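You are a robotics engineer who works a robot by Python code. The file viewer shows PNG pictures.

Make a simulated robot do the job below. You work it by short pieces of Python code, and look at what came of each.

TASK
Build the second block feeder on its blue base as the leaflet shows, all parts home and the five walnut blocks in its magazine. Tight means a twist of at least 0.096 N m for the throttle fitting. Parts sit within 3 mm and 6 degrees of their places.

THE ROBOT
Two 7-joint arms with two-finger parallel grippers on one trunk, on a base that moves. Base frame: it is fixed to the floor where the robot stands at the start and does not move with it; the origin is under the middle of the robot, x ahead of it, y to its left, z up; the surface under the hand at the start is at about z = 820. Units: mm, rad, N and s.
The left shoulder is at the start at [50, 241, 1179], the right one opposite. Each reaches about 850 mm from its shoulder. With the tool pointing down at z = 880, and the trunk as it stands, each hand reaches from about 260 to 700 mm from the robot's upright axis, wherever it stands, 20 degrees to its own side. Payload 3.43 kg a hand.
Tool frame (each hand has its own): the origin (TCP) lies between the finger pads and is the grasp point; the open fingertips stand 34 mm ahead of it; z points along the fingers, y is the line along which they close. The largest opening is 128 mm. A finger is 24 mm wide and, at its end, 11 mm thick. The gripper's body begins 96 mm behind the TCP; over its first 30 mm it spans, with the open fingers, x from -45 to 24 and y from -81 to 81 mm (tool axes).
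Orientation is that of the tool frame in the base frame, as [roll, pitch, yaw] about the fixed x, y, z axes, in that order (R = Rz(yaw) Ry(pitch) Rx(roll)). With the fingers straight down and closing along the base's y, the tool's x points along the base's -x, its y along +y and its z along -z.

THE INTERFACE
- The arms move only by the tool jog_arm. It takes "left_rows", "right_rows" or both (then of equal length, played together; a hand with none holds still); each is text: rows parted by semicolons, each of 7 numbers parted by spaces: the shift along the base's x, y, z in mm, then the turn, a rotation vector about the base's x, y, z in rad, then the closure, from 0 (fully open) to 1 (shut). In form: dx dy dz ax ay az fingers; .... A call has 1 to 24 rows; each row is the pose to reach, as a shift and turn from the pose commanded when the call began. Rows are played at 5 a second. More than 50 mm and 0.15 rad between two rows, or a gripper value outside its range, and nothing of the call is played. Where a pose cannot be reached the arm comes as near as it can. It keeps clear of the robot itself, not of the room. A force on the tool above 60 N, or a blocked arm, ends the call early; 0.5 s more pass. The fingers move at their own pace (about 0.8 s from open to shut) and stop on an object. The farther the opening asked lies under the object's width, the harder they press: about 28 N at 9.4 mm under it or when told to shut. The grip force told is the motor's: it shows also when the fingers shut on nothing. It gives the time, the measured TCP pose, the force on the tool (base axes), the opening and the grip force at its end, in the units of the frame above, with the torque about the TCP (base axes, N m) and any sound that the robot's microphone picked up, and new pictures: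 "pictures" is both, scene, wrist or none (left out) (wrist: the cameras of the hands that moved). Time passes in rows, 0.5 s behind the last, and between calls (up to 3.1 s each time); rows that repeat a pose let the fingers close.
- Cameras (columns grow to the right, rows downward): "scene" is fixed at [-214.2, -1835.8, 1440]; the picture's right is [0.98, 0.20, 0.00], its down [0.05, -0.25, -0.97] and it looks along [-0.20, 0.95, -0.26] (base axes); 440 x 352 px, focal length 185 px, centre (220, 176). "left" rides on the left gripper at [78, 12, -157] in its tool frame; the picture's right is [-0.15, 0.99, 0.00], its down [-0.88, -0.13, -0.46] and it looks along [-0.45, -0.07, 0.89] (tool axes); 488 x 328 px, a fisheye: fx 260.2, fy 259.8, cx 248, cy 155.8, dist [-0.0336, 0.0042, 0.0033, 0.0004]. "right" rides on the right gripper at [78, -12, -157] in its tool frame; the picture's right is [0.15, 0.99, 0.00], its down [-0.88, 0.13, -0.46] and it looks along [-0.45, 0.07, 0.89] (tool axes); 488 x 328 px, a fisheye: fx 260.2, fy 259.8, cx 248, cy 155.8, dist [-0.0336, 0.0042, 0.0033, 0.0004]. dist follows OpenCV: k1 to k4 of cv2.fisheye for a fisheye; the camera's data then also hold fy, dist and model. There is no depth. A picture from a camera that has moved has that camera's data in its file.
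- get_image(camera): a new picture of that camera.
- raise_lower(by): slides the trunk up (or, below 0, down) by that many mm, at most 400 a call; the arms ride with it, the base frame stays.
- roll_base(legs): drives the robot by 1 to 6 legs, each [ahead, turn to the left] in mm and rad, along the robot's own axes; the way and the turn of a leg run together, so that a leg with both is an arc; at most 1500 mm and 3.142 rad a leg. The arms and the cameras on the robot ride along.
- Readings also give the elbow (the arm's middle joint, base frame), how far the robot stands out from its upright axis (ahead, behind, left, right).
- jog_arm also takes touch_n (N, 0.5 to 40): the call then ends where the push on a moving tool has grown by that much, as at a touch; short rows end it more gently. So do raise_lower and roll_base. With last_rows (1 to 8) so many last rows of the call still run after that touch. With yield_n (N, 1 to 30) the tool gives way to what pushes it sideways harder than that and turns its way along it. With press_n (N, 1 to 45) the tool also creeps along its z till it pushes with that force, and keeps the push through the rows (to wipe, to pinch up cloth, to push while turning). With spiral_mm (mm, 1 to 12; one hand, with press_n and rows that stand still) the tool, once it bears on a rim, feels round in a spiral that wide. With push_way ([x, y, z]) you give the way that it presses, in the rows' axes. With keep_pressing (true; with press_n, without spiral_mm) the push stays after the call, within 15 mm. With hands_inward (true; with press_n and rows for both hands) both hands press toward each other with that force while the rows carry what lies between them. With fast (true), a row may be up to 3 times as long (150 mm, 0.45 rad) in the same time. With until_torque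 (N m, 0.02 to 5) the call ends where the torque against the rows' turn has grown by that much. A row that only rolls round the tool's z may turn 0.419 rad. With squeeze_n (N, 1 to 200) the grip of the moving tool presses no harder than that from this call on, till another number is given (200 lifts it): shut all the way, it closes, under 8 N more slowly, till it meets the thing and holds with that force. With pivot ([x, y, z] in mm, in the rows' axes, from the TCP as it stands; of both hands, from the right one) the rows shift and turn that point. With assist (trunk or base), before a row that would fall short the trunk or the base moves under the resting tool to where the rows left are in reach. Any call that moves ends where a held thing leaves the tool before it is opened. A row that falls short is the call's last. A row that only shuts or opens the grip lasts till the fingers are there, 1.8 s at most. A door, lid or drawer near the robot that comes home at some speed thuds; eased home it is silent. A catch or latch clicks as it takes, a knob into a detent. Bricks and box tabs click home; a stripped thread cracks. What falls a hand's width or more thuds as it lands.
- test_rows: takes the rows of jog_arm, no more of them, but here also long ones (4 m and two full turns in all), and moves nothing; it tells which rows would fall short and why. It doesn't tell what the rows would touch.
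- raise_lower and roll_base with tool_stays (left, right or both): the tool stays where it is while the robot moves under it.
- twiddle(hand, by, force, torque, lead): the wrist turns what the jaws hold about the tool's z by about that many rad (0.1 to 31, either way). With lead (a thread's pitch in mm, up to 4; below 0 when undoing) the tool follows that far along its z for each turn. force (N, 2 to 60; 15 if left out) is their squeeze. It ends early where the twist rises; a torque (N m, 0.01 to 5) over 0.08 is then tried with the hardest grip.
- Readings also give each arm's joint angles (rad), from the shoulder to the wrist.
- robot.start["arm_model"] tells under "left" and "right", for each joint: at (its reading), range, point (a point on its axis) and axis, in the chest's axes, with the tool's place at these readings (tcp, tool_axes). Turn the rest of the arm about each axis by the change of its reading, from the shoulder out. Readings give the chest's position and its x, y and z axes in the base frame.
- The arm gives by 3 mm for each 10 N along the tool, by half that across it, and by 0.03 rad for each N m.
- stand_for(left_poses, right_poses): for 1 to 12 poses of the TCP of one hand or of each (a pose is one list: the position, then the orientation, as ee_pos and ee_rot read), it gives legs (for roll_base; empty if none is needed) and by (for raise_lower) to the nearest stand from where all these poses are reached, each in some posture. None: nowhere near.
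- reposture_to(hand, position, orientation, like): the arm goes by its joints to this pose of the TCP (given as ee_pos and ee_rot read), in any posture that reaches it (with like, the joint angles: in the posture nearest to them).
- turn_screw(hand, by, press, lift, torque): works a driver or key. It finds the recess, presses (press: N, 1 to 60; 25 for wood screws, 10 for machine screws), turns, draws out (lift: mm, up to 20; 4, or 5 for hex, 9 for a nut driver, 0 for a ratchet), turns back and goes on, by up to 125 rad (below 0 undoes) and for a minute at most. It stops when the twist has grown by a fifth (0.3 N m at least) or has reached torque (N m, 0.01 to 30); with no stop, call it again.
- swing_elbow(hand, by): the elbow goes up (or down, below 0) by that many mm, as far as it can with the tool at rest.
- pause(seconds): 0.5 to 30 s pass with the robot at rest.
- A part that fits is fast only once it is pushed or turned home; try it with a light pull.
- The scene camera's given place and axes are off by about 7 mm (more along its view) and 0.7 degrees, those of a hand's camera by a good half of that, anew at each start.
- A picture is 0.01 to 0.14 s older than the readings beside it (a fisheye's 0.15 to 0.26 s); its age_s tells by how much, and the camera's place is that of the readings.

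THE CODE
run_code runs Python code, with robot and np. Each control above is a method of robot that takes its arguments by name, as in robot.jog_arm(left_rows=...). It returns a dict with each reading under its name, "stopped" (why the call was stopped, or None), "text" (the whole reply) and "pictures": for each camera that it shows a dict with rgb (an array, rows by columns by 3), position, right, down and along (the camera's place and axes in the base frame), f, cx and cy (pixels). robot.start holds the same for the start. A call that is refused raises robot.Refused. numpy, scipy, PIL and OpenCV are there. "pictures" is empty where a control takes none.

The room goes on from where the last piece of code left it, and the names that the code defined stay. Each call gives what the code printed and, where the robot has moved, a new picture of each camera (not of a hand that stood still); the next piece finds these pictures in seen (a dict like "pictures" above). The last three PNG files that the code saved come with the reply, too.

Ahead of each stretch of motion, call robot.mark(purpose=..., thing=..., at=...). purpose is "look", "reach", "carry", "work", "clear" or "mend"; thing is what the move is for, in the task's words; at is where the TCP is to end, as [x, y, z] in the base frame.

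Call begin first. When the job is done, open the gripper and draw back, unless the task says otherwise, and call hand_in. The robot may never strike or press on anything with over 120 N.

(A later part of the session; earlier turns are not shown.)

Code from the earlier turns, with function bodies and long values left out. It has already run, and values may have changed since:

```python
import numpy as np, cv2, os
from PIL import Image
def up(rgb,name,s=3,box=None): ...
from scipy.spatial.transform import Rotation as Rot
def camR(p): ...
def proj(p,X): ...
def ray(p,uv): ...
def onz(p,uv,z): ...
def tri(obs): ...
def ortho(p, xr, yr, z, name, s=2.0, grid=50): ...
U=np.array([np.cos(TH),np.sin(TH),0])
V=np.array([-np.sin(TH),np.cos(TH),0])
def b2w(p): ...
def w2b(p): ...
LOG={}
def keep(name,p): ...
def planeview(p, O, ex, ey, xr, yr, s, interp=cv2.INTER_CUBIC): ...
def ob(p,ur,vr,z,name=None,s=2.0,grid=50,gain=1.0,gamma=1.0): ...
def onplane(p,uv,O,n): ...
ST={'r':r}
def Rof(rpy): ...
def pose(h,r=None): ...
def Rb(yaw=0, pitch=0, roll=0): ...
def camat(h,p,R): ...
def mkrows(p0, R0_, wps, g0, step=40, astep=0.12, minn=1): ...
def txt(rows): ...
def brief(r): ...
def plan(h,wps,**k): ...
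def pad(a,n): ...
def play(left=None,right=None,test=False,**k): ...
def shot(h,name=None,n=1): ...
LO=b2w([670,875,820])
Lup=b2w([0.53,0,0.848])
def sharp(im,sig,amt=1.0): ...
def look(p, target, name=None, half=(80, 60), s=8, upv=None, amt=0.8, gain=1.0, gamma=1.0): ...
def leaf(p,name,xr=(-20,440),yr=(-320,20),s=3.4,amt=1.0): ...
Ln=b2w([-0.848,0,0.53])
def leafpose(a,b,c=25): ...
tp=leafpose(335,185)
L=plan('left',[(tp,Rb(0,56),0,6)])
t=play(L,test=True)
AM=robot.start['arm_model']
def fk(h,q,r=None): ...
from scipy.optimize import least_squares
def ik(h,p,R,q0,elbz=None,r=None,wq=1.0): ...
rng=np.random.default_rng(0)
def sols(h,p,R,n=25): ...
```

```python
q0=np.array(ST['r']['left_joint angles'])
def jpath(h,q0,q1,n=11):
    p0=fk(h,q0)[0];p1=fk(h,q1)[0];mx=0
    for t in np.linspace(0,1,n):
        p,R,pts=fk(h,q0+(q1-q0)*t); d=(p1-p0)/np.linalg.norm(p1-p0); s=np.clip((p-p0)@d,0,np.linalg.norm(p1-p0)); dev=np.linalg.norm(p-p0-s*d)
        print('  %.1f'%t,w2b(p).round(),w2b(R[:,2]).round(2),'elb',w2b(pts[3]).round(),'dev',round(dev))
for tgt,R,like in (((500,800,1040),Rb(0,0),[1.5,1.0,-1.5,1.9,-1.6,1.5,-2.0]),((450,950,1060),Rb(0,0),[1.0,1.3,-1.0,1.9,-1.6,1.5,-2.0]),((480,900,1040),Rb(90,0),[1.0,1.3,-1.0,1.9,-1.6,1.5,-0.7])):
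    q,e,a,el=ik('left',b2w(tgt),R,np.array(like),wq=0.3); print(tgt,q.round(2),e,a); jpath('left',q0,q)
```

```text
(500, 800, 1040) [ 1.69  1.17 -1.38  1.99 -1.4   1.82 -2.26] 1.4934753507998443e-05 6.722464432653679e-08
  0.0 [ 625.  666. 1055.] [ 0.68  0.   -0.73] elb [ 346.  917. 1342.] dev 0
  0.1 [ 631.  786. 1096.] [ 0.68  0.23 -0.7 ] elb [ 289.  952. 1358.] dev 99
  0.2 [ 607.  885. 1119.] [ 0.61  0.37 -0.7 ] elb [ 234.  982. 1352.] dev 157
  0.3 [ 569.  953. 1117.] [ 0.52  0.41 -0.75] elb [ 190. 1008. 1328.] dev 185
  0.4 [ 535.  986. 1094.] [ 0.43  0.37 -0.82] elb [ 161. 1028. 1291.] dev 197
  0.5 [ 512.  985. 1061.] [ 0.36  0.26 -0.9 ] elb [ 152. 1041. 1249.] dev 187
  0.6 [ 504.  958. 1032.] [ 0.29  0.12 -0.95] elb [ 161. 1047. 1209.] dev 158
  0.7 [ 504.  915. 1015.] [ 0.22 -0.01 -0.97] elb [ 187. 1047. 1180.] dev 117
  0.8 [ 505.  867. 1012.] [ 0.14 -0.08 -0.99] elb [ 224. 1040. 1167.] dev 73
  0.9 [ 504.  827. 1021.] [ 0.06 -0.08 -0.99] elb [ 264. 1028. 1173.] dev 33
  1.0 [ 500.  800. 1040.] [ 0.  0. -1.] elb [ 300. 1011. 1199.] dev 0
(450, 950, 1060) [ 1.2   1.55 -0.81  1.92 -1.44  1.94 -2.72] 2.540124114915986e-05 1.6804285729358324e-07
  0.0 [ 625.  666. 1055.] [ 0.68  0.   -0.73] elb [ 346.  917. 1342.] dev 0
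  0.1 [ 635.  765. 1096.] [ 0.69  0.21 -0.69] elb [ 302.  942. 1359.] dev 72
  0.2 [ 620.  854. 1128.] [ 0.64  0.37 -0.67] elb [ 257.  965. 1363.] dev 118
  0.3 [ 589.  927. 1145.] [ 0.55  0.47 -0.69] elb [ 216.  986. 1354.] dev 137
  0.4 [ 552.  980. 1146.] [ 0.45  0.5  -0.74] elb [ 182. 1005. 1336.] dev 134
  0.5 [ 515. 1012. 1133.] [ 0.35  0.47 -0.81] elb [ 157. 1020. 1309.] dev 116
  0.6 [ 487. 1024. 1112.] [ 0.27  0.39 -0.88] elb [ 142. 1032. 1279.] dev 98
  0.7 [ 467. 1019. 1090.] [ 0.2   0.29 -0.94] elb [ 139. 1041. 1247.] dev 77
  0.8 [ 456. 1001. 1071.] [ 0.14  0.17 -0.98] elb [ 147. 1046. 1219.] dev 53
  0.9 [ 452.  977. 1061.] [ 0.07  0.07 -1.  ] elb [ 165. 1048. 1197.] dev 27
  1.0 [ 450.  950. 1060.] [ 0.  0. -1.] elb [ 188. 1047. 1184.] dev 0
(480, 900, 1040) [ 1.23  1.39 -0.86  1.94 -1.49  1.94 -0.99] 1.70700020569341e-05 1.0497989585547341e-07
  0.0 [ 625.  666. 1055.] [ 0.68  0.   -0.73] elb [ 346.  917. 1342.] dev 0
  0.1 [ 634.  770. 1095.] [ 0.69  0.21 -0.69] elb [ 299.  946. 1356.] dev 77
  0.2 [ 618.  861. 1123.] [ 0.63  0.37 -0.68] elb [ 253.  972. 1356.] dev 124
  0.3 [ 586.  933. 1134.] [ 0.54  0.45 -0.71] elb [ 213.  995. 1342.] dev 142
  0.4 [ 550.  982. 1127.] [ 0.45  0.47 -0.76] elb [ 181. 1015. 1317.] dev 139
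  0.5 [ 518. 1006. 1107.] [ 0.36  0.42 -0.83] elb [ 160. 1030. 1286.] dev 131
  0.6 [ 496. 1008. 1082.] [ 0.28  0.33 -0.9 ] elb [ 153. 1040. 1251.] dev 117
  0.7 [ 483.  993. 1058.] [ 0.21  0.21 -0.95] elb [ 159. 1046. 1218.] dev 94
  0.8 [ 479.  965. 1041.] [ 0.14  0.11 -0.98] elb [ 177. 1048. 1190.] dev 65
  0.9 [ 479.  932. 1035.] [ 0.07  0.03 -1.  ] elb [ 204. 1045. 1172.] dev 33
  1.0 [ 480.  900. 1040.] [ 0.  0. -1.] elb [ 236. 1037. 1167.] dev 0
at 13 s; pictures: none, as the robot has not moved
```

```python
def rpy(R): return Rot.from_matrix(R).as_euler('xyz').tolist()
tgt=(490,860,1030)
q,e,a,el=ik('left',b2w(tgt),Rb(0,0),np.array([1.4,1.25,-1.2,1.9,-1.5,1.8,-2.4]),wq=0.3); print(q.round(2),el); jpath('left',q0,q,6)
robot.mark(purpose='reach',thing='track of the feeder',at=b2w(tgt).round().tolist())
try:
    r=robot.reposture_to(hand='left',position=b2w(tgt).tolist(),orientation=rpy(Rb(0,0)),like=q.tolist()); ST['r']=r; brief(r)
except robot.Refused as ex: print('refused',ex)
tp=leafpose(335,185)
Rr=plan('right',[((610,450,1040),Rb(0,38),0),(tp,Rb(0,56),0,5)])
t=play(None,Rr,test=True)
```

```text
[ 1.46  1.32 -1.15  1.98 -1.47  1.87 -2.44] [ 258.87367491 1030.02224203 1176.15028236]
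  0.0 [ 625.  666. 1055.] [ 0.68  0.   -0.73] elb [ 346.  917. 1342.] dev 0
  0.2 [ 613.  874. 1121.] [ 0.62  0.37 -0.69] elb [ 244.  976. 1356.] dev 138
  0.4 [ 541.  989. 1112.] [ 0.43  0.44 -0.79] elb [ 169. 1020. 1309.] dev 161
  0.6 [ 495.  994. 1055.] [ 0.28  0.25 -0.93] elb [ 151. 1044. 1235.] dev 137
  0.8 [ 488.  930. 1019.] [ 0.15  0.03 -0.99] elb [ 190. 1047. 1179.] dev 71
  1.0 [ 490.  860. 1030.] [ 0.  0. -1.] elb [ 259. 1030. 1176.] dev 0
t=17.9 stopped=None
 left b=[ 491.2  860.1 1031.2] roll/pitch/yaw=[-0.2 -0.1 -0.1] F=[0.3 0.3 0. ] T=[-0.006  0.022 -0.01 ] w=128.1 g=0.0 q=[ 1.35  1.31 -1.04  1.98 -1.49  1.88 -2.44]
 right b=[ 514.1  273.7 1025.5] roll/pitch/yaw=[-0.1  5.2  0.1] F=[0.3 0.4 1.4] T=[-0.008  0.012 -0.01 ] w=127.7 g=0.1 q=[ 1.66  0.88 -1.42  1.99 -1.51  1.71 -2.07]
11 rows: every row is in reach
at 18 s; pictures: scene, left
```

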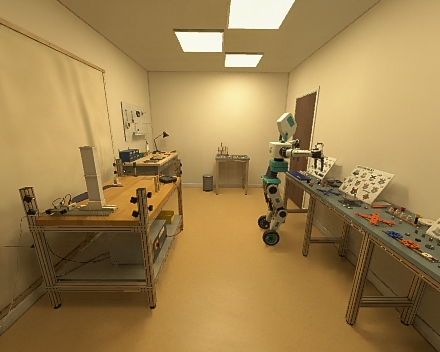

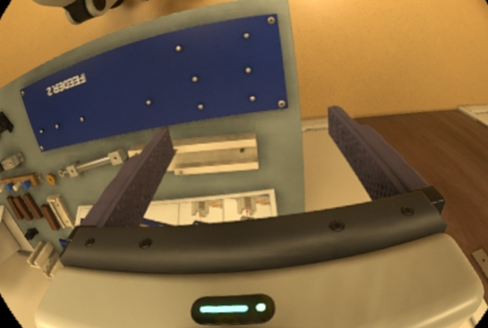

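```python
shot('left','L3',8)
robot.mark(purpose='look',thing='leaflet',at=b2w(tp).round().tolist())
r=play(None,plan('right',[((620,350,1025),Rb(0,26),0)]))
shot('right','R3',8)
r=play(None,plan('right',[(tp,Rb(0,56),0,6)]))
shot('right','R4',10)
leaf(LOG['R4'],'a.png',(200,430),(-285,-70),6.5,1.5)
look(LOG['R3'],(780,290,840),'b.png',(180,150),4,gamma=0.7)
```

```text
t=19.2 stopped=None
 left b=[ 491.   860.1 1031. ] roll/pitch/yaw=[-0.2  0.1  0.1] F=[-0.5 -0.6 -0.6] T=[ 0.029 -0.006  0.   ] w=128.1 g=0.0 q=[ 1.35  1.32 -1.04  1.98 -1.49  1.88 -2.44]
 right b=[ 620.6  350.5 1023. ] roll/pitch/yaw=[ 0.1 25.6 -0.1] F=[ 0.1 -0.6 -0.7] T=[-0.022 -0.006  0.01 ] w=127.7 g=0.0 q=[ 1.64  0.63 -1.49  1.86 -1.9   1.5  -1.95]
  > right joints allow a turn about the tool's z of: [5.236, -1.047]
t=20.8 stopped=None
 left b=[ 491.   860.  1031.4] roll/pitch/yaw=[-0.2  0.1  0.1] F=[-0.2 -0.1  0. ] T=[ 0.027 -0.016  0.04 ] w=128.1 g=0.0 q=[ 1.35  1.32 -1.04  1.98 -1.49  1.88 -2.44]
 right b=[ 718.1  537.7 1007.4] roll/pitch/yaw=[-0.4 56.   0.5] F=[-0.6  0.4  0.6] T=[ 0.037 -0.018 -0.01 ] w=127.7 g=0.0 q=[ 1.56  0.04 -1.7   1.46 -2.56  1.34 -1.58]
  > right joints allow a turn about the tool's z of: [4.887, -1.92]
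at 21 s; pictures: scene, right, a.png, b.png
```

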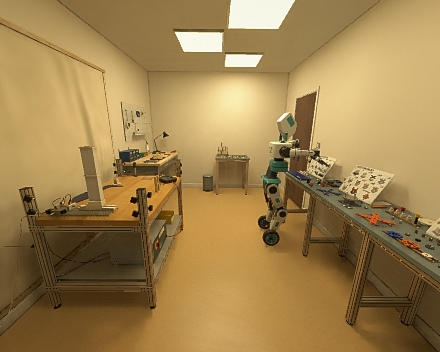

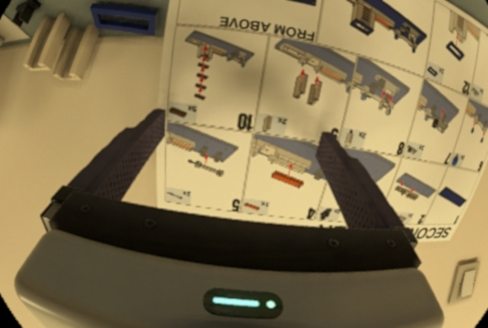

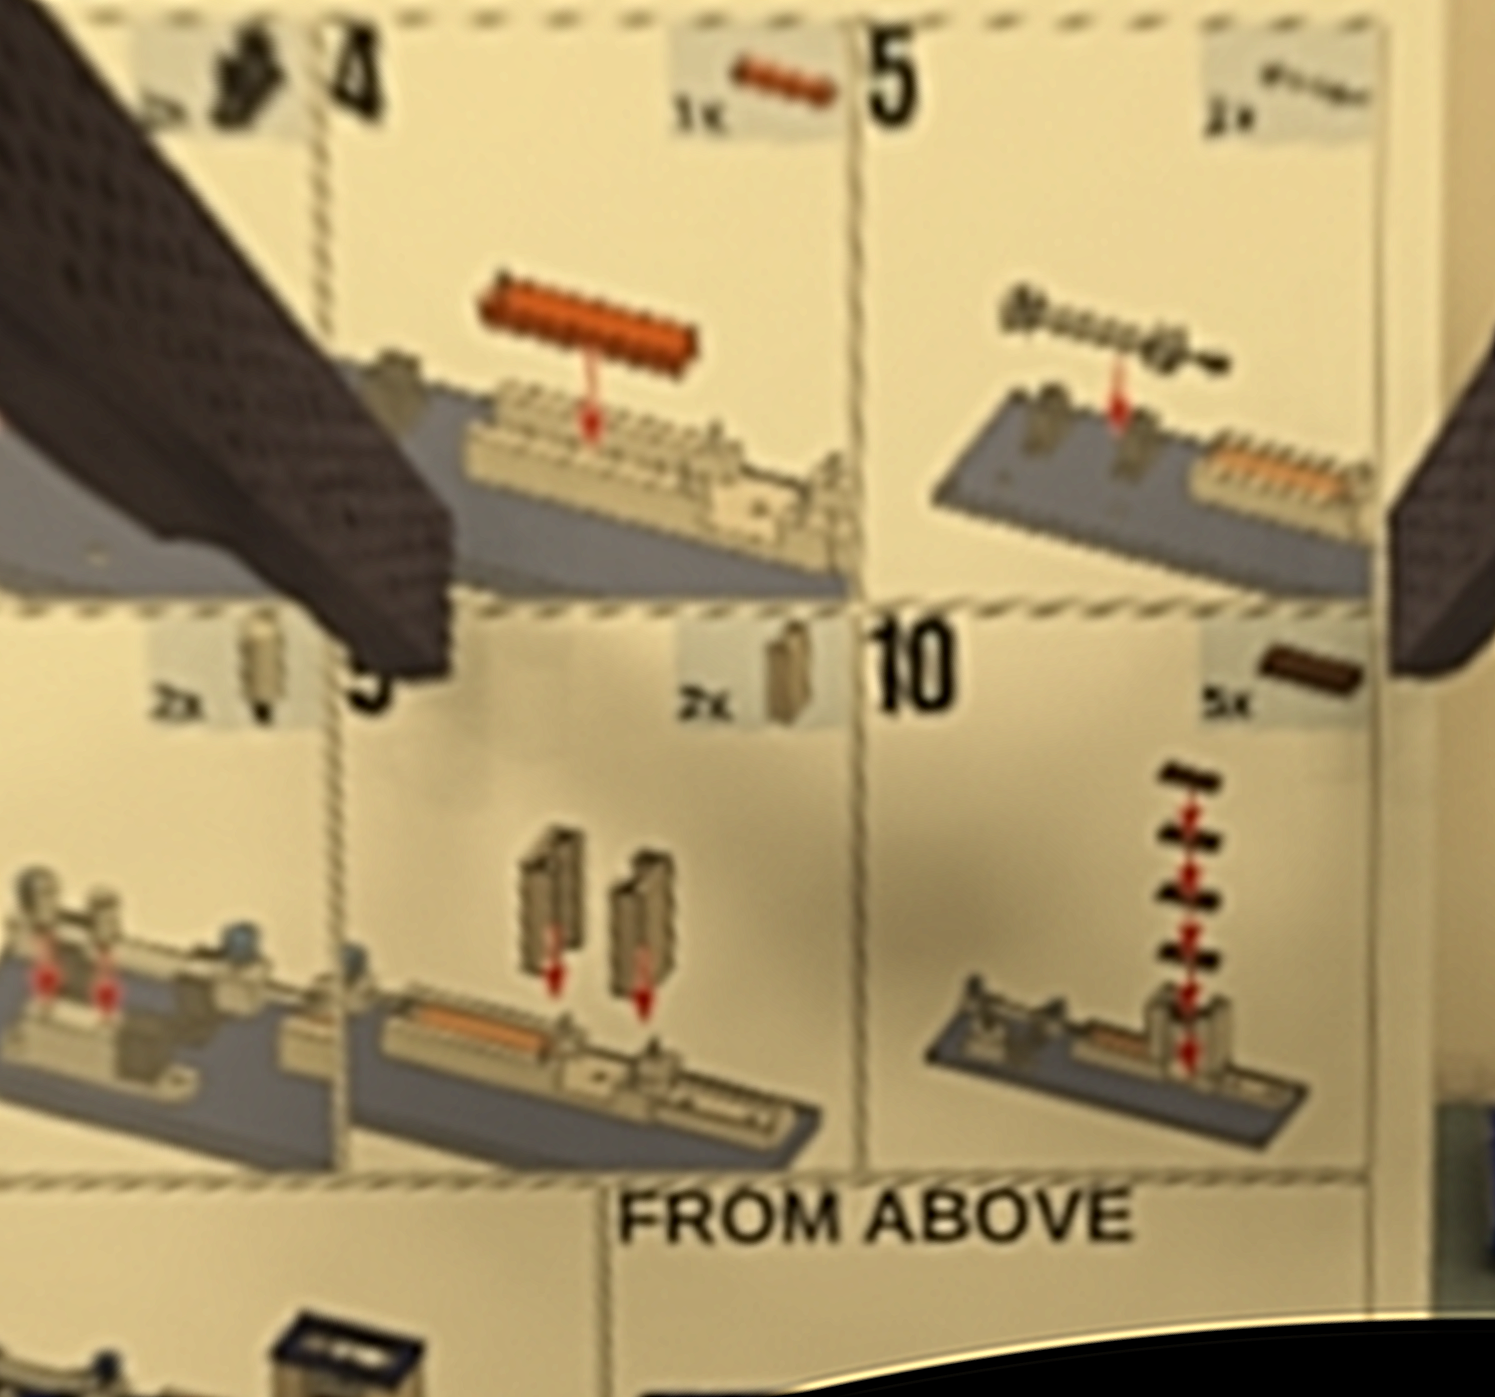

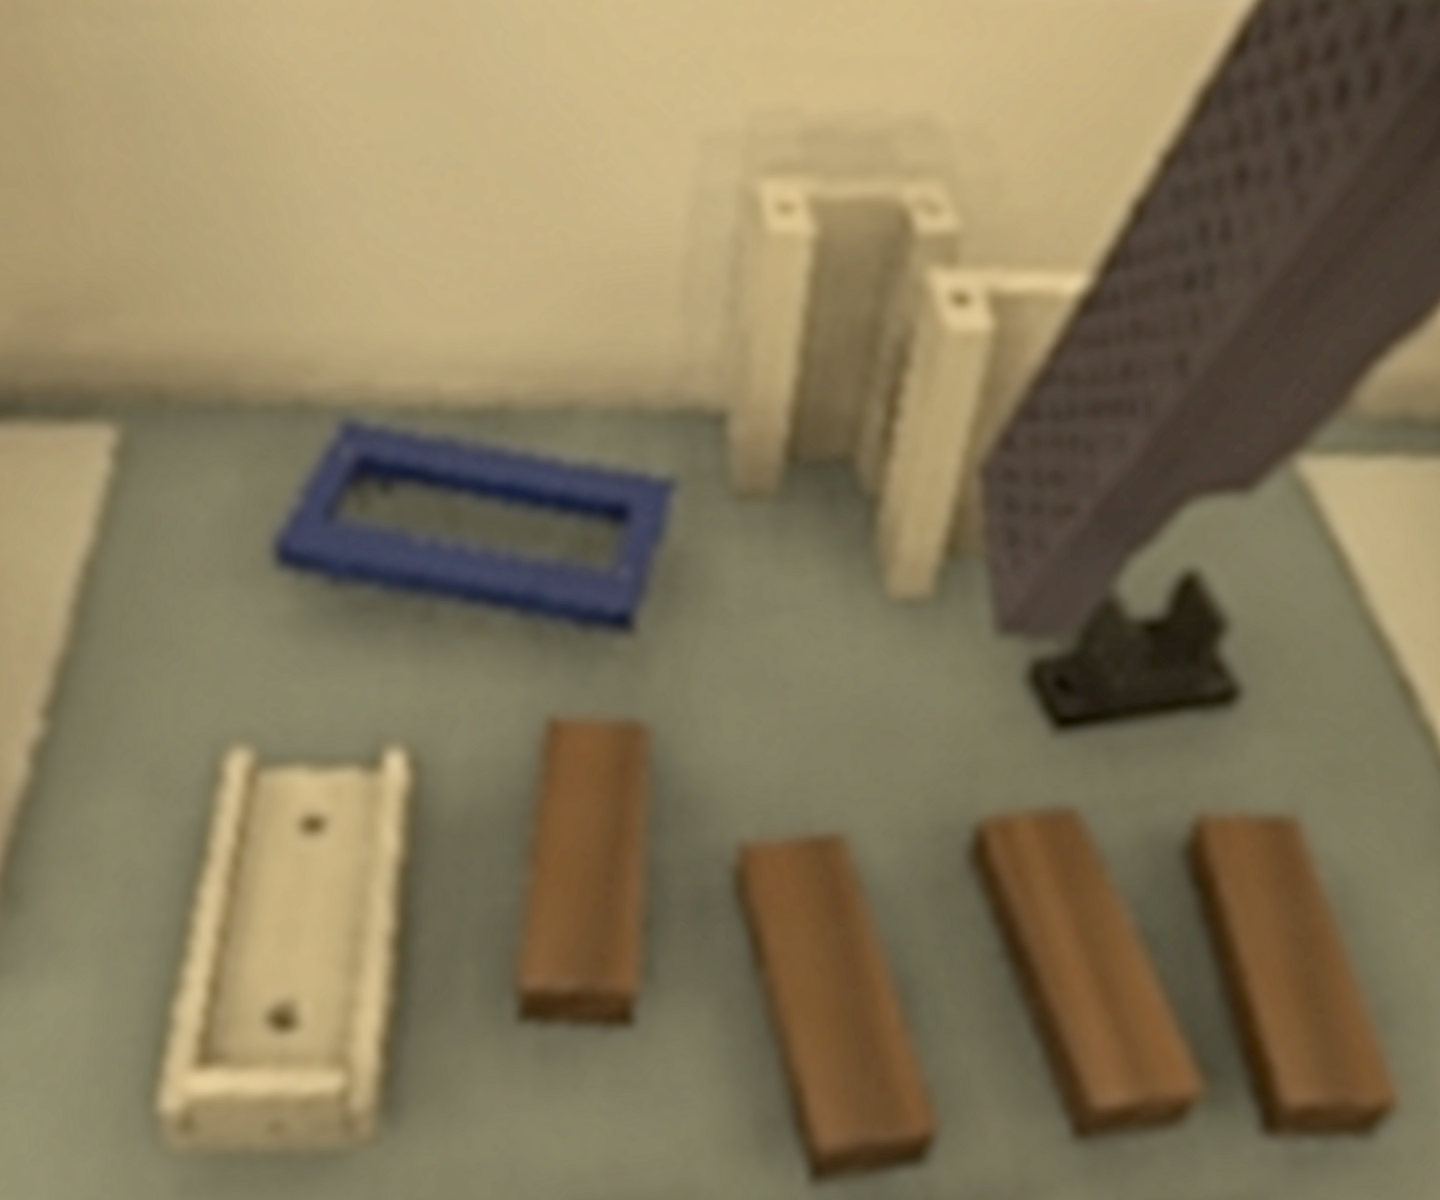

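```python
leaf(LOG['R4'],'a.png',(0,260),(-285,-50),6,1.5)
look(LOG['L3'],(520,800,840),'b.png',(170,130),4.5,gamma=0.8,upv=U)
look(LOG['R4'],(850,300,850),'c.png',(130,100),5,gamma=0.7)
```

```text
at 21 s; pictures: a.png, b.png, c.png
```

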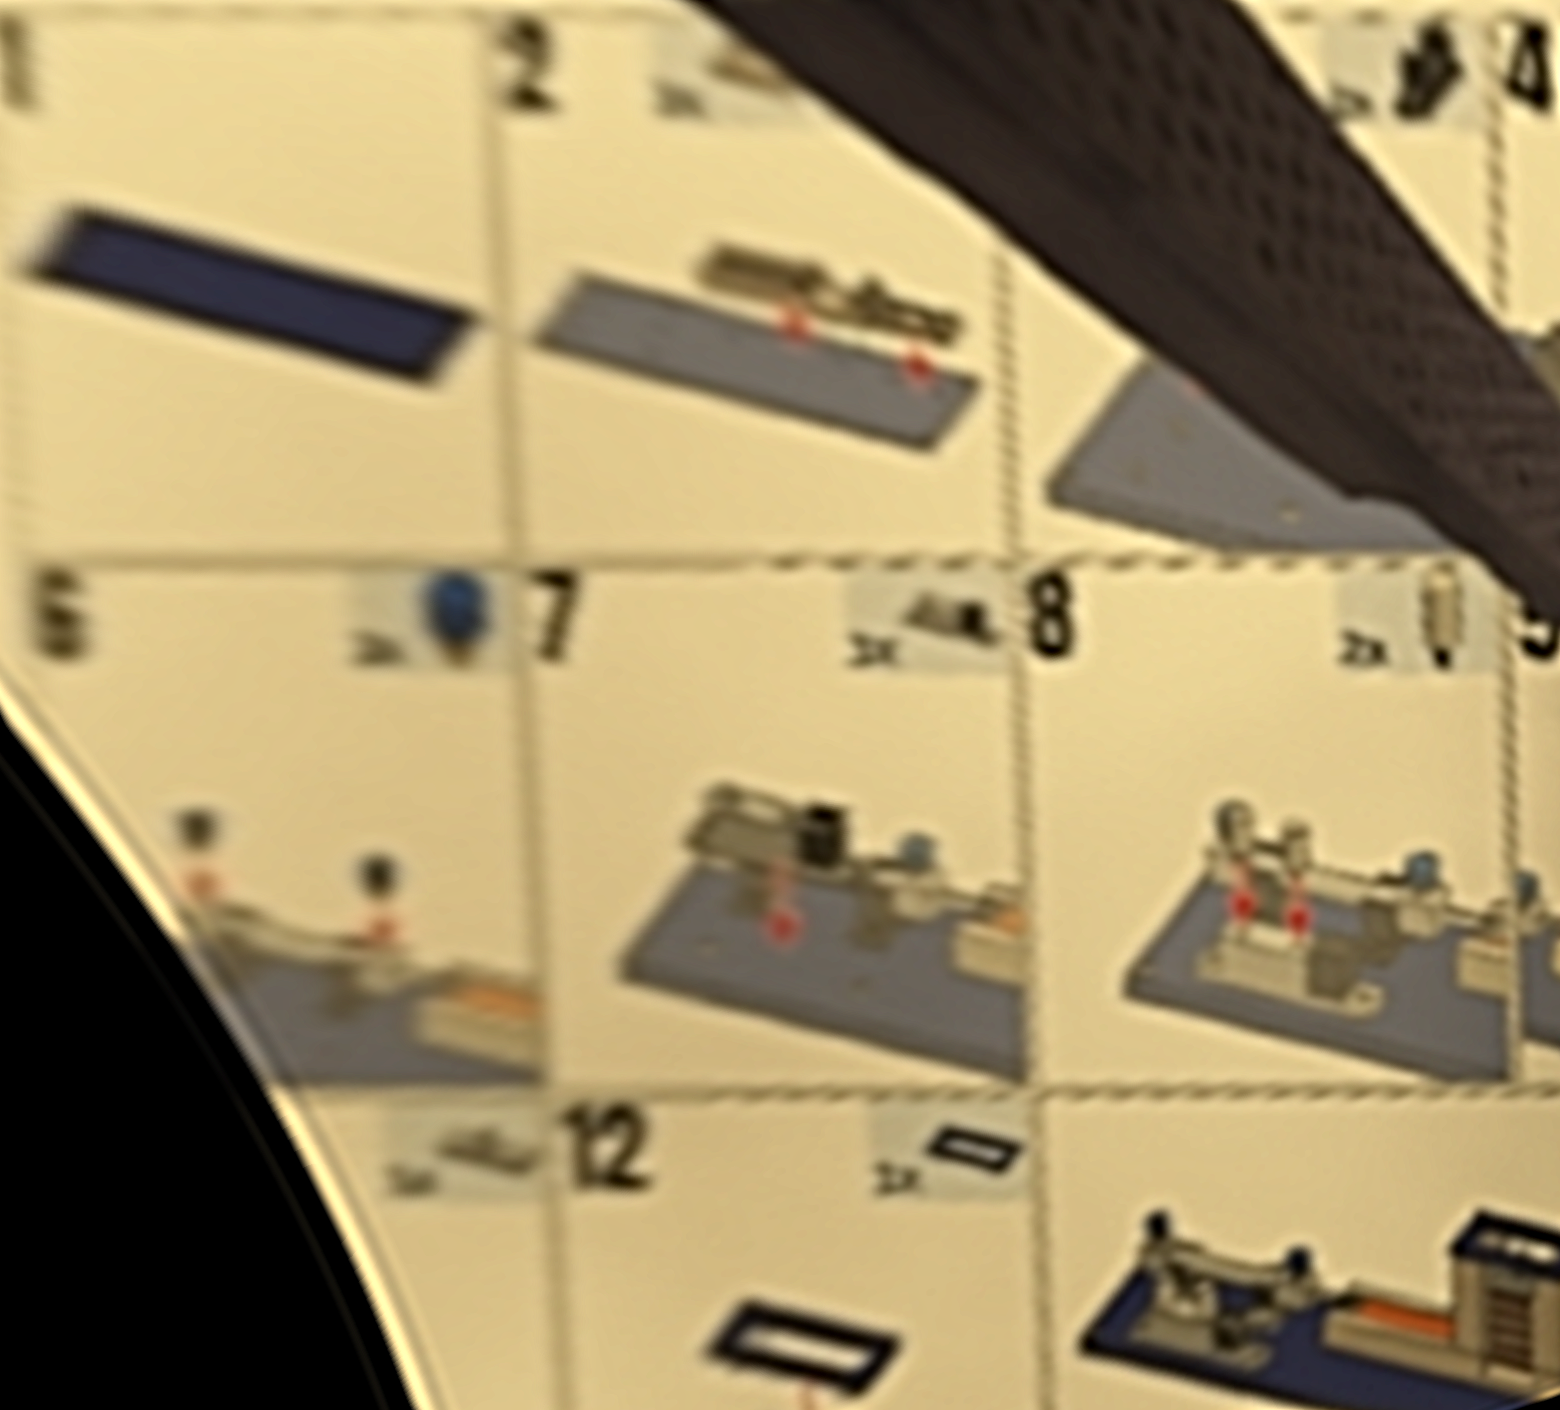

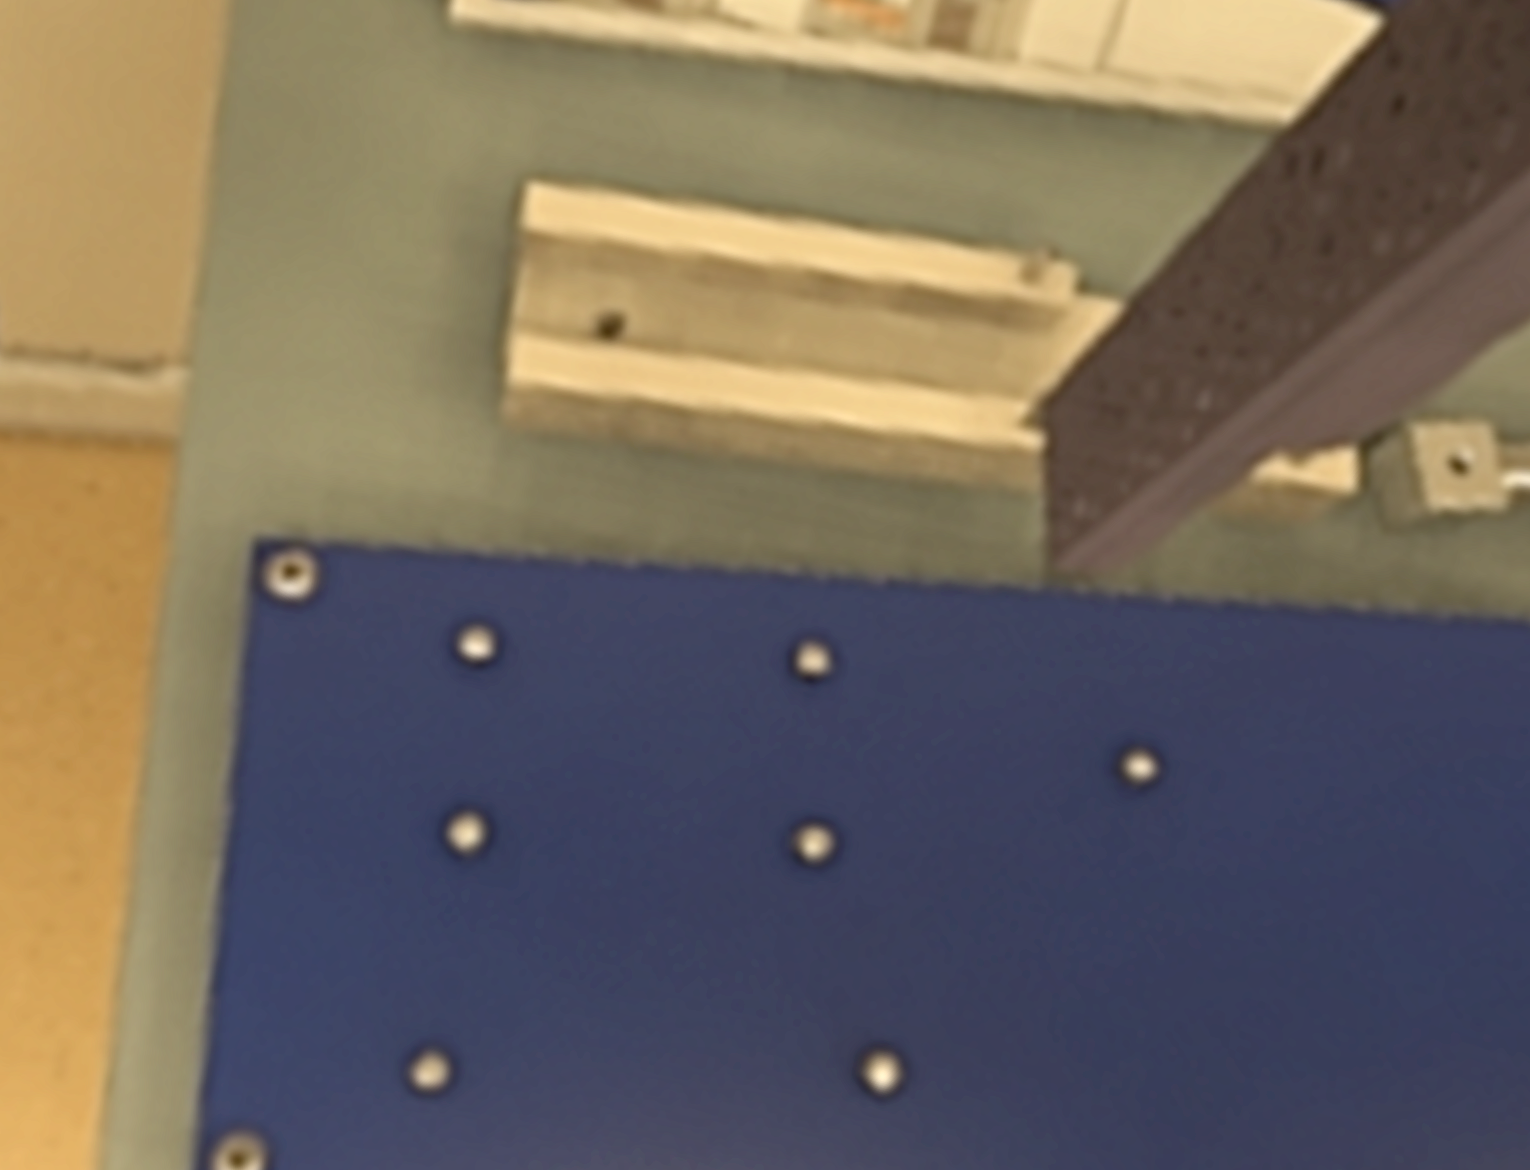

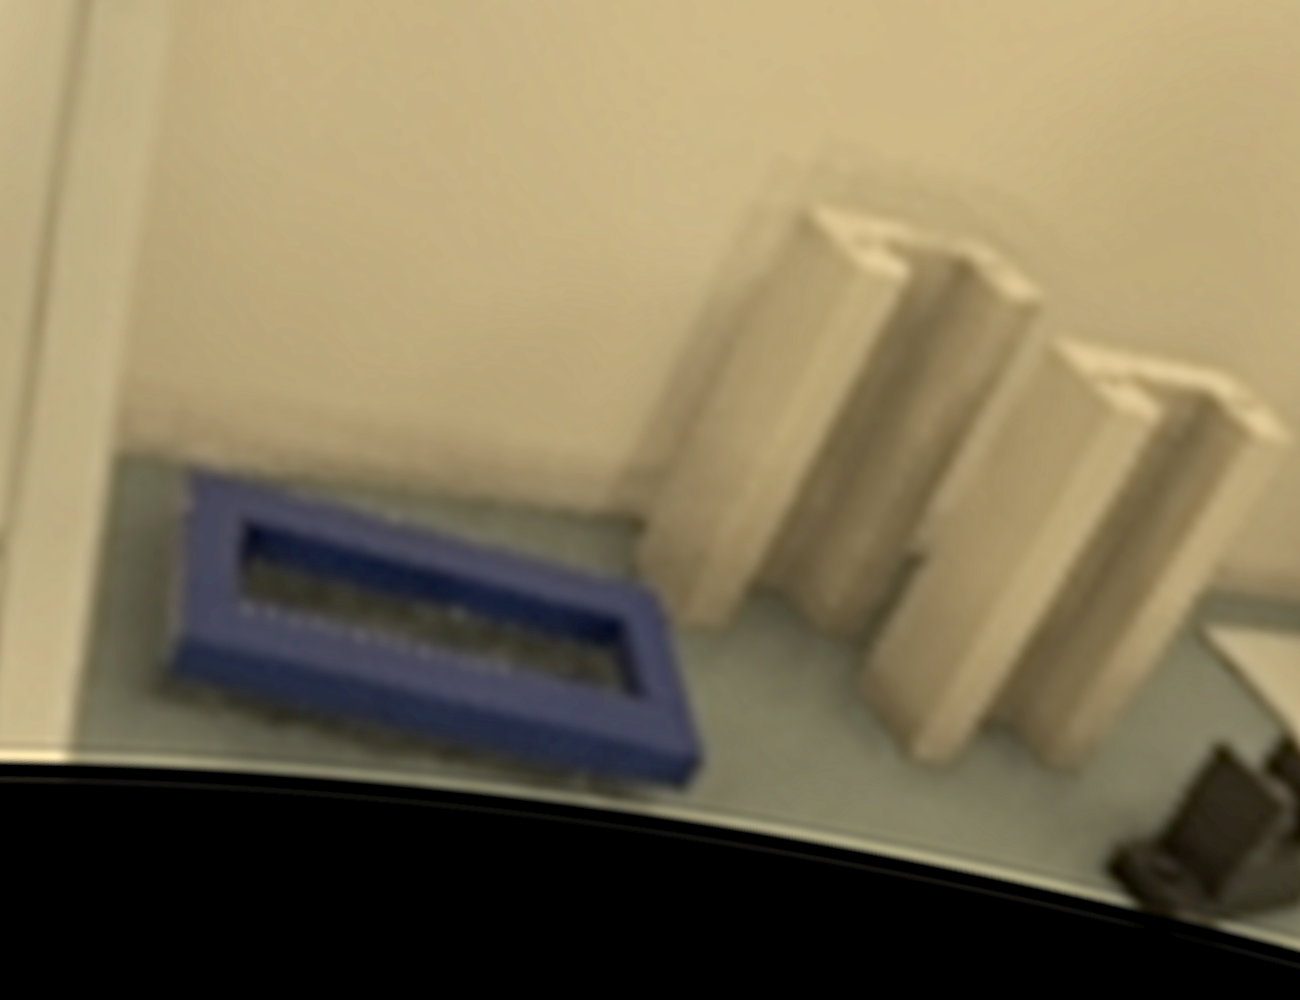

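```python
from scipy import ndimage as ndi
def blob(p,uv,kind,rad=3.5,search=4,ret=False):
    im=np.asarray(p['rgb']).astype(np.float32)
    if kind=='pin': ch=np.minimum(im[...,0],110)   # red channel on blue, highlights clipped
    elif kind=='dark': ch=-im.mean(2)
    elif kind=='bright': ch=im.mean(2)
    elif kind=='blue': ch=im[...,2]-im[...,0]
    elif kind=='red': ch=im[...,0]-im[...,1]
    u,v=uv
    if not(6<u<482 and 5<v<320): return None
    dog=ndi.gaussian_filter(ch,rad*0.4)-ndi.gaussian_filter(ch,rad*0.9)
    u0,v0=int(round(u)),int(round(v)); a=max(0,v0-search); b=max(0,u0-search)
    w=dog[a:v0+search+1,b:u0+search+1]; j,i=np.unravel_index(w.argmax(),w.shape); c=np.array([b+i,a+j],float)
    g=np.arange(-rad-1.5,rad+1.51,0.25); gx,gy=np.meshgrid(g,g); rr=np.hypot(gx,gy)
    for it in range(8):
        val=ndi.map_coordinates(ch,[c[1]+gy,c[0]+gx],order=1,mode='nearest')
        ring=(rr>rad)&(rr<rad+1.3); bg=np.median(val[ring]); pk=val[rr<rad].max()
        wgt=np.clip(val-bg-0.25*(pk-bg),0,None)*(rr<rad)
        if wgt.sum()<=0: return None
        c=c+np.array([(wgt*gx).sum(),(wgt*gy).sum()])/wgt.sum()
    return (c,pk-bg) if ret else c
# rough points (bench axes)
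PT={'A1':(510,866,838),'A2':(468,866,838),'B1':(510,790,838),'B2':(468,790,838),'V1':(420,870,838),'V2':(420,774,838),
    'T1':(489,712,838),'T2':(489,577,838),'Y1':(489,511,838),'Y2':(489,459,838),
    'S1':(521,898,835),'S2':(403,898,835),'S3':(521,432,835),'S4':(403,432,835)}
KIND={k:'pin' for k in PT}
def sheet(views,names,fn,half=9,sc=7,obs=None,cams=None):
    rows=[]
    for vn in views:
        p=LOG[vn]; row=[]
        for k in names:
            uv=proj(p if cams is None else cams[vn],b2w(PT[k]))[0]
            M=np.array([[sc,0,-(uv[0]-half)*sc],[0,sc,-(uv[1]-half)*sc]])
            t=cv2.warpAffine(np.asarray(p['rgb']).astype(np.uint8),M,(2*half*sc,2*half*sc),flags=cv2.INTER_CUBIC)
            t=np.clip(255*(t/255.)**0.75,0,255).astype(np.uint8)
            cv2.drawMarker(t,(half*sc,half*sc),(255,0,0),0,7,1)
            if obs and (vn,k) in obs:
                o=(obs[(vn,k)]-uv+half)*sc; cv2.drawMarker(t,(int(round(o[0])),int(round(o[1]))),(0,255,0),1,7,1)
            cv2.putText(t,vn+' '+k,(2,12),0,0.4,(255,255,0),1); t[0]=0;t[:,0]=0; row.append(t)
        rows.append(np.hstack(row))
    Image.fromarray(np.vstack(rows)).save(fn)
views=['L0','R0','L1','R1','R2','L3','R3']
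OBS={}
for vn in views:
    for k in PT:
        c=blob(LOG[vn],proj(LOG[vn],b2w(PT[k]))[0],KIND[k],rad=4.5 if k[0]=='S' else 3.5,ret=True)
        if c is not None and c[1]>15: OBS[(vn,k)]=c[0]
sheet(views,list(PT),'a.png',half=9,sc=6,obs=OBS)
```

```text
at 21 s; pictures: a.png
```

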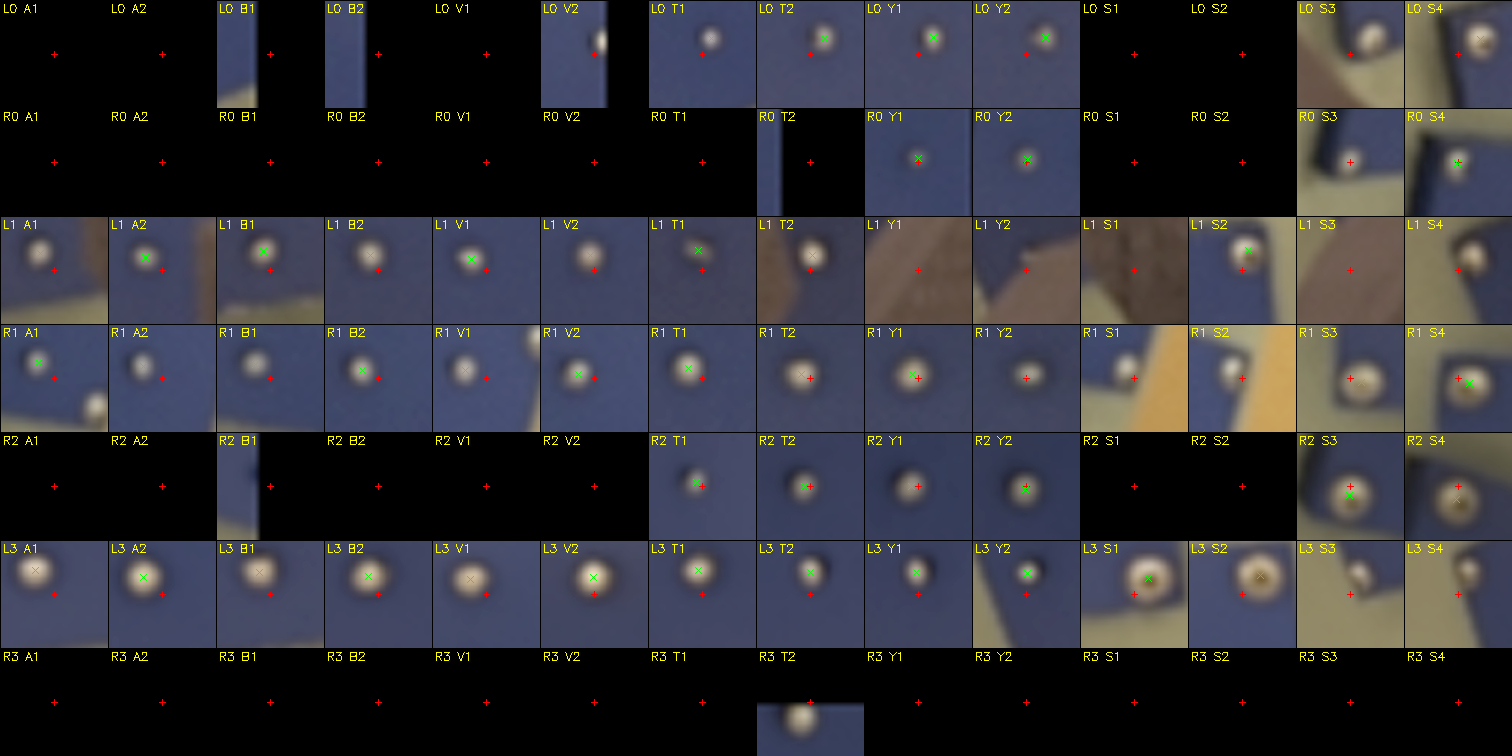

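```python
for k in list(OBS):
    if k[1][0]=='S' and k not in [('L3','S1'),('L3','S2'),('R2','S3'),('R2','S4'),('R1','S3'),('R1','S4'),('L0','S4'),('L1','S2'),('R0','S4')]: del OBS[k]
for k in [('L1','Y2'),('L1','T1'),('L1','Y1')]: OBS.pop(k,None)
MOUNT={'L':np.zeros(6),'R':np.zeros(6)}; VN={}
def corr(p,m,e=None):
    # m: shift (camera axes, mm) and turn (camera axes, rad)
    if e is not None: m=m+e
    M=camR(p); uu,_,vv=np.linalg.svd(M); M=uu@vv; c=dict(p)
    c['position']=np.asarray(p['position'])+m[:3]@M
    M2=Rot.from_rotvec(m[3:]).as_matrix().T@M; c['right'],c['down'],c['along']=M2; return c
def C(vn): return corr(LOG[vn],MOUNT[vn[0]],VN.get(vn))
TOOLPT={}  # (view,label)->(uv, point in base frame, sigma)
ZP={}      # priors on z: name->(z,sigma)
def BA(sig=0.3,verbose=True,pp=0.0):
    from collections import Counter
    cnt=Counter(k for v,k in OBS); names=[k for k in PT if cnt[k]>=2]
    obs=[(v,k,uv) for (v,k),uv in OBS.items() if k in names]; vs=sorted(set(v for v,_,_ in obs))
    byv={v:([names.index(k) for vv,k,_ in obs if vv==v],np.array([uv for vv,_,uv in obs if vv==v])) for v in vs}
    x0=np.r_[MOUNT['L'],MOUNT['R'],np.concatenate([VN.get(v,np.zeros(6)) for v in vs]),np.concatenate([PT[k] for k in names])]
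    nv=len(vs); sm=np.array([3,3,3,.006,.006,.006]); sv=np.array([.35,.35,.35,.0015,.0015,.0015])
    def f(x,full=False):
        m={'L':x[:6],'R':x[6:12]}; e=x[12:12+6*nv].reshape(-1,6); X=x[12+6*nv:].reshape(-1,3); W=b2w(X); out=[];d={}
        for i,v in enumerate(vs):
            idx,uv=byv[v]; rs=proj(corr(LOG[v],m[v[0]],e[i]),W[idx])-uv; d[v]=rs
            n=np.linalg.norm(rs,axis=1,keepdims=True)/sig; w=np.sqrt(np.log1p(n**2/4)*4)/np.maximum(n,1e-9)
            out.append((rs/sig*w).ravel())
        out+= [m['L']/sm,m['R']/sm,(e/sv).ravel()]
        out.append(np.array([(X[names.index(k)][2]-z)/s for k,(z,s) in ZP.items() if k in names]))
        return d if full else np.concatenate(out)
    s=least_squares(f,x0,x_scale=np.r_[sm,sm,np.tile(sv,nv),np.ones(3*len(names))],method='lm' if len(x0)<400 else 'trf'); x=s.x
    cov=np.linalg.pinv(s.jac.T@s.jac); sd=np.sqrt(np.diag(cov))
    MOUNT['L']=x[:6];MOUNT['R']=x[6:12]
    for i,v in enumerate(vs): VN[v]=x[12+6*i:18+6*i]
    X=x[12+6*nv:].reshape(-1,3); SD=sd[12+6*nv:].reshape(-1,3)
    for k,xx in zip(names,X): PT[k]=xx
    d=f(x,True)
    print('mount L',(x[:6]*[1,1,1,1e3,1e3,1e3]).round(1),'+-',(sd[:6]*[1,1,1,1e3,1e3,1e3]).round(1))
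    print('mount R',(x[6:12]*[1,1,1,1e3,1e3,1e3]).round(1),'+-',(sd[6:12]*[1,1,1,1e3,1e3,1e3]).round(1))
    for v in vs:
        bad=[(names[i],rs.round(1).tolist()) for i,rs in zip(byv[v][0],d[v]) if np.linalg.norm(rs)>0.8]
        if verbose or bad: print(v,len(d[v]),'rms %.2f'%np.sqrt((d[v]**2).mean()),(VN[v]*[1,1,1,1e3,1e3,1e3]).round(1),bad)
    if verbose:
        for k,xx,ss in zip(names,X,SD): 
            if verbose is True or k in verbose: print(k,xx.round(1),ss.round(1),cnt[k])
BA()
```

```text
mount L [-1.6  2.2  2.2 -6.   0.2 -2.3] +- [2.2 2.4 2.2 4.2 2.8 1.7]
mount R [ 3.9 -0.  -2.2 -2.6 -1.9  0.7] +- [2.2 2.4 2.2 4.9 2.8 1.8]
L0 5 rms 0.18 [-0.1  0.1  0.1 -0.8 -1.5  1.3] []
L1 8 rms 0.16 [ 0.2  0.  -0.1 -0.1  1.4  0.7] []
L3 11 rms 0.12 [-0.1 -0.1  0.   0.5  0.  -2.2] []
R0 3 rms 0.08 [-0.  -0.   0.   0.1 -0.1 -0.1] []
R1 12 rms 0.16 [-0.   0.2  0.  -1.3 -0.7  0.8] []
R2 6 rms 0.08 [ 0.1 -0.1 -0.1  1.   0.7 -0.6] []
A1 [507.5 859.7 839.7] [2.6 2.2 2.9] 3
A2 [467.6 859.5 839.1] [2.5 2.2 2.9] 3
B1 [508.  786.6 839.6] [2.5 2.3 2.7] 3
B2 [467.7 786.4 839.7] [2.5 2.2 2.7] 3
V1 [420.6 864.  838.7] [2.5 2.2 2.9] 3
V2 [420.8 771.8 838.5] [2.5 2.2 2.6] 3
T1 [487.5 710.6 839.7] [2.5 2.3 2.5] 4
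T2 [488.5 578.1 839.7] [2.5 2.4 2.4] 5
Y1 [488.3 512.4 839.8] [2.5 2.4 2.3] 5
Y2 [488.6 462.4 839.6] [2.6 2.4 2.3] 5
S2 [403.2 899.6 831. ] [2.5 2.2 3.6] 2
S3 [523.1 437.4 834.2] [2.6 2.5 2.5] 2
S4 [404.8 437.3 833.5] [2.5 2.4 2.3] 4
at 21 s; pictures: none, as the robot has not moved
```

```python
def toolcam(h):
    s=1 if h=='left' else -1
    c=dict(LOG['L3']); c['position']=np.array([78,12*s,-157.])
    c['right'],c['down'],c['along']=NOM[h]; return c
# nominal camera axes in the tool frame from rest readings
NOM={}
for h,k in (('left','L0'),('right','R0')):
    p,R=pose(h,robot.start); NOM[h]=camR(LOG[k])@R; print(h,(R.T@(LOG[k]['position']-p)).round(2),NOM[h].round(4))
tiles=[]
for h,vn,w in (('left','L2',128.1),('right','R2',127.7)):
    c=corr(toolcam(h),MOUNT[vn[0]]); row=[]
    for s in (-1,1):
        pts=np.array([[12,s*w/2,34],[-12,s*w/2,34],[12,s*(w/2+11),34],[12,s*w/2,0],[-12,s*w/2,0]])
        uv=proj(c,pts); cen=uv[:3].mean(0).round(); sc=12; half=30
        M=np.array([[sc,0,-(cen[0]-half)*sc],[0,sc,-(cen[1]-half)*sc]])
        t=cv2.warpAffine(LOG[vn]['rgb'],M,(2*half*sc,2*half*sc),flags=cv2.INTER_CUBIC)
        t=np.clip(255*(t/255.)**0.6,0,255).astype(np.uint8)
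        for q in uv: cv2.drawMarker(t,tuple(((q-cen+half)*sc).round().astype(int).tolist()),(255,0,0),0,11,1)
        print(h,s,cen-half,uv.round(1).tolist()); row.append(t)
    tiles.append(np.hstack(row))
Image.fromarray(np.vstack(tiles)).save('a.png')
```

```text
left [  76.98   11.03 -156.81] [[-0.1467  0.9893  0.001 ]
 [-0.8799 -0.1301 -0.457 ]
 [-0.452  -0.0678  0.8894]]
right [  77.96  -12.7  -157.14] [[ 0.1467  0.9892  0.0015]
 [-0.8795  0.1311 -0.4576]
 [-0.4528  0.0657  0.8892]]
left -1 [138. 107.] [[169.2, 127.6], [176.6, 153.6], [157.1, 129.7], [156.2, 145.5], [165.7, 174.7]]
left 1 [303.  85.] [[328.5, 105.8], [329.2, 133.7], [341.4, 104.6], [342.5, 120.6], [342.2, 152.4]]
right -1 [133.  89.] [[167.8, 110.1], [167.1, 137.3], [155.1, 108.8], [153.9, 125.2], [154.3, 156.0]]
right 1 [295. 111.] [[323.5, 131.6], [316.4, 157.1], [335.5, 133.6], [335.6, 149.7], [326.4, 178.2]]
at 21 s; pictures: a.png
```

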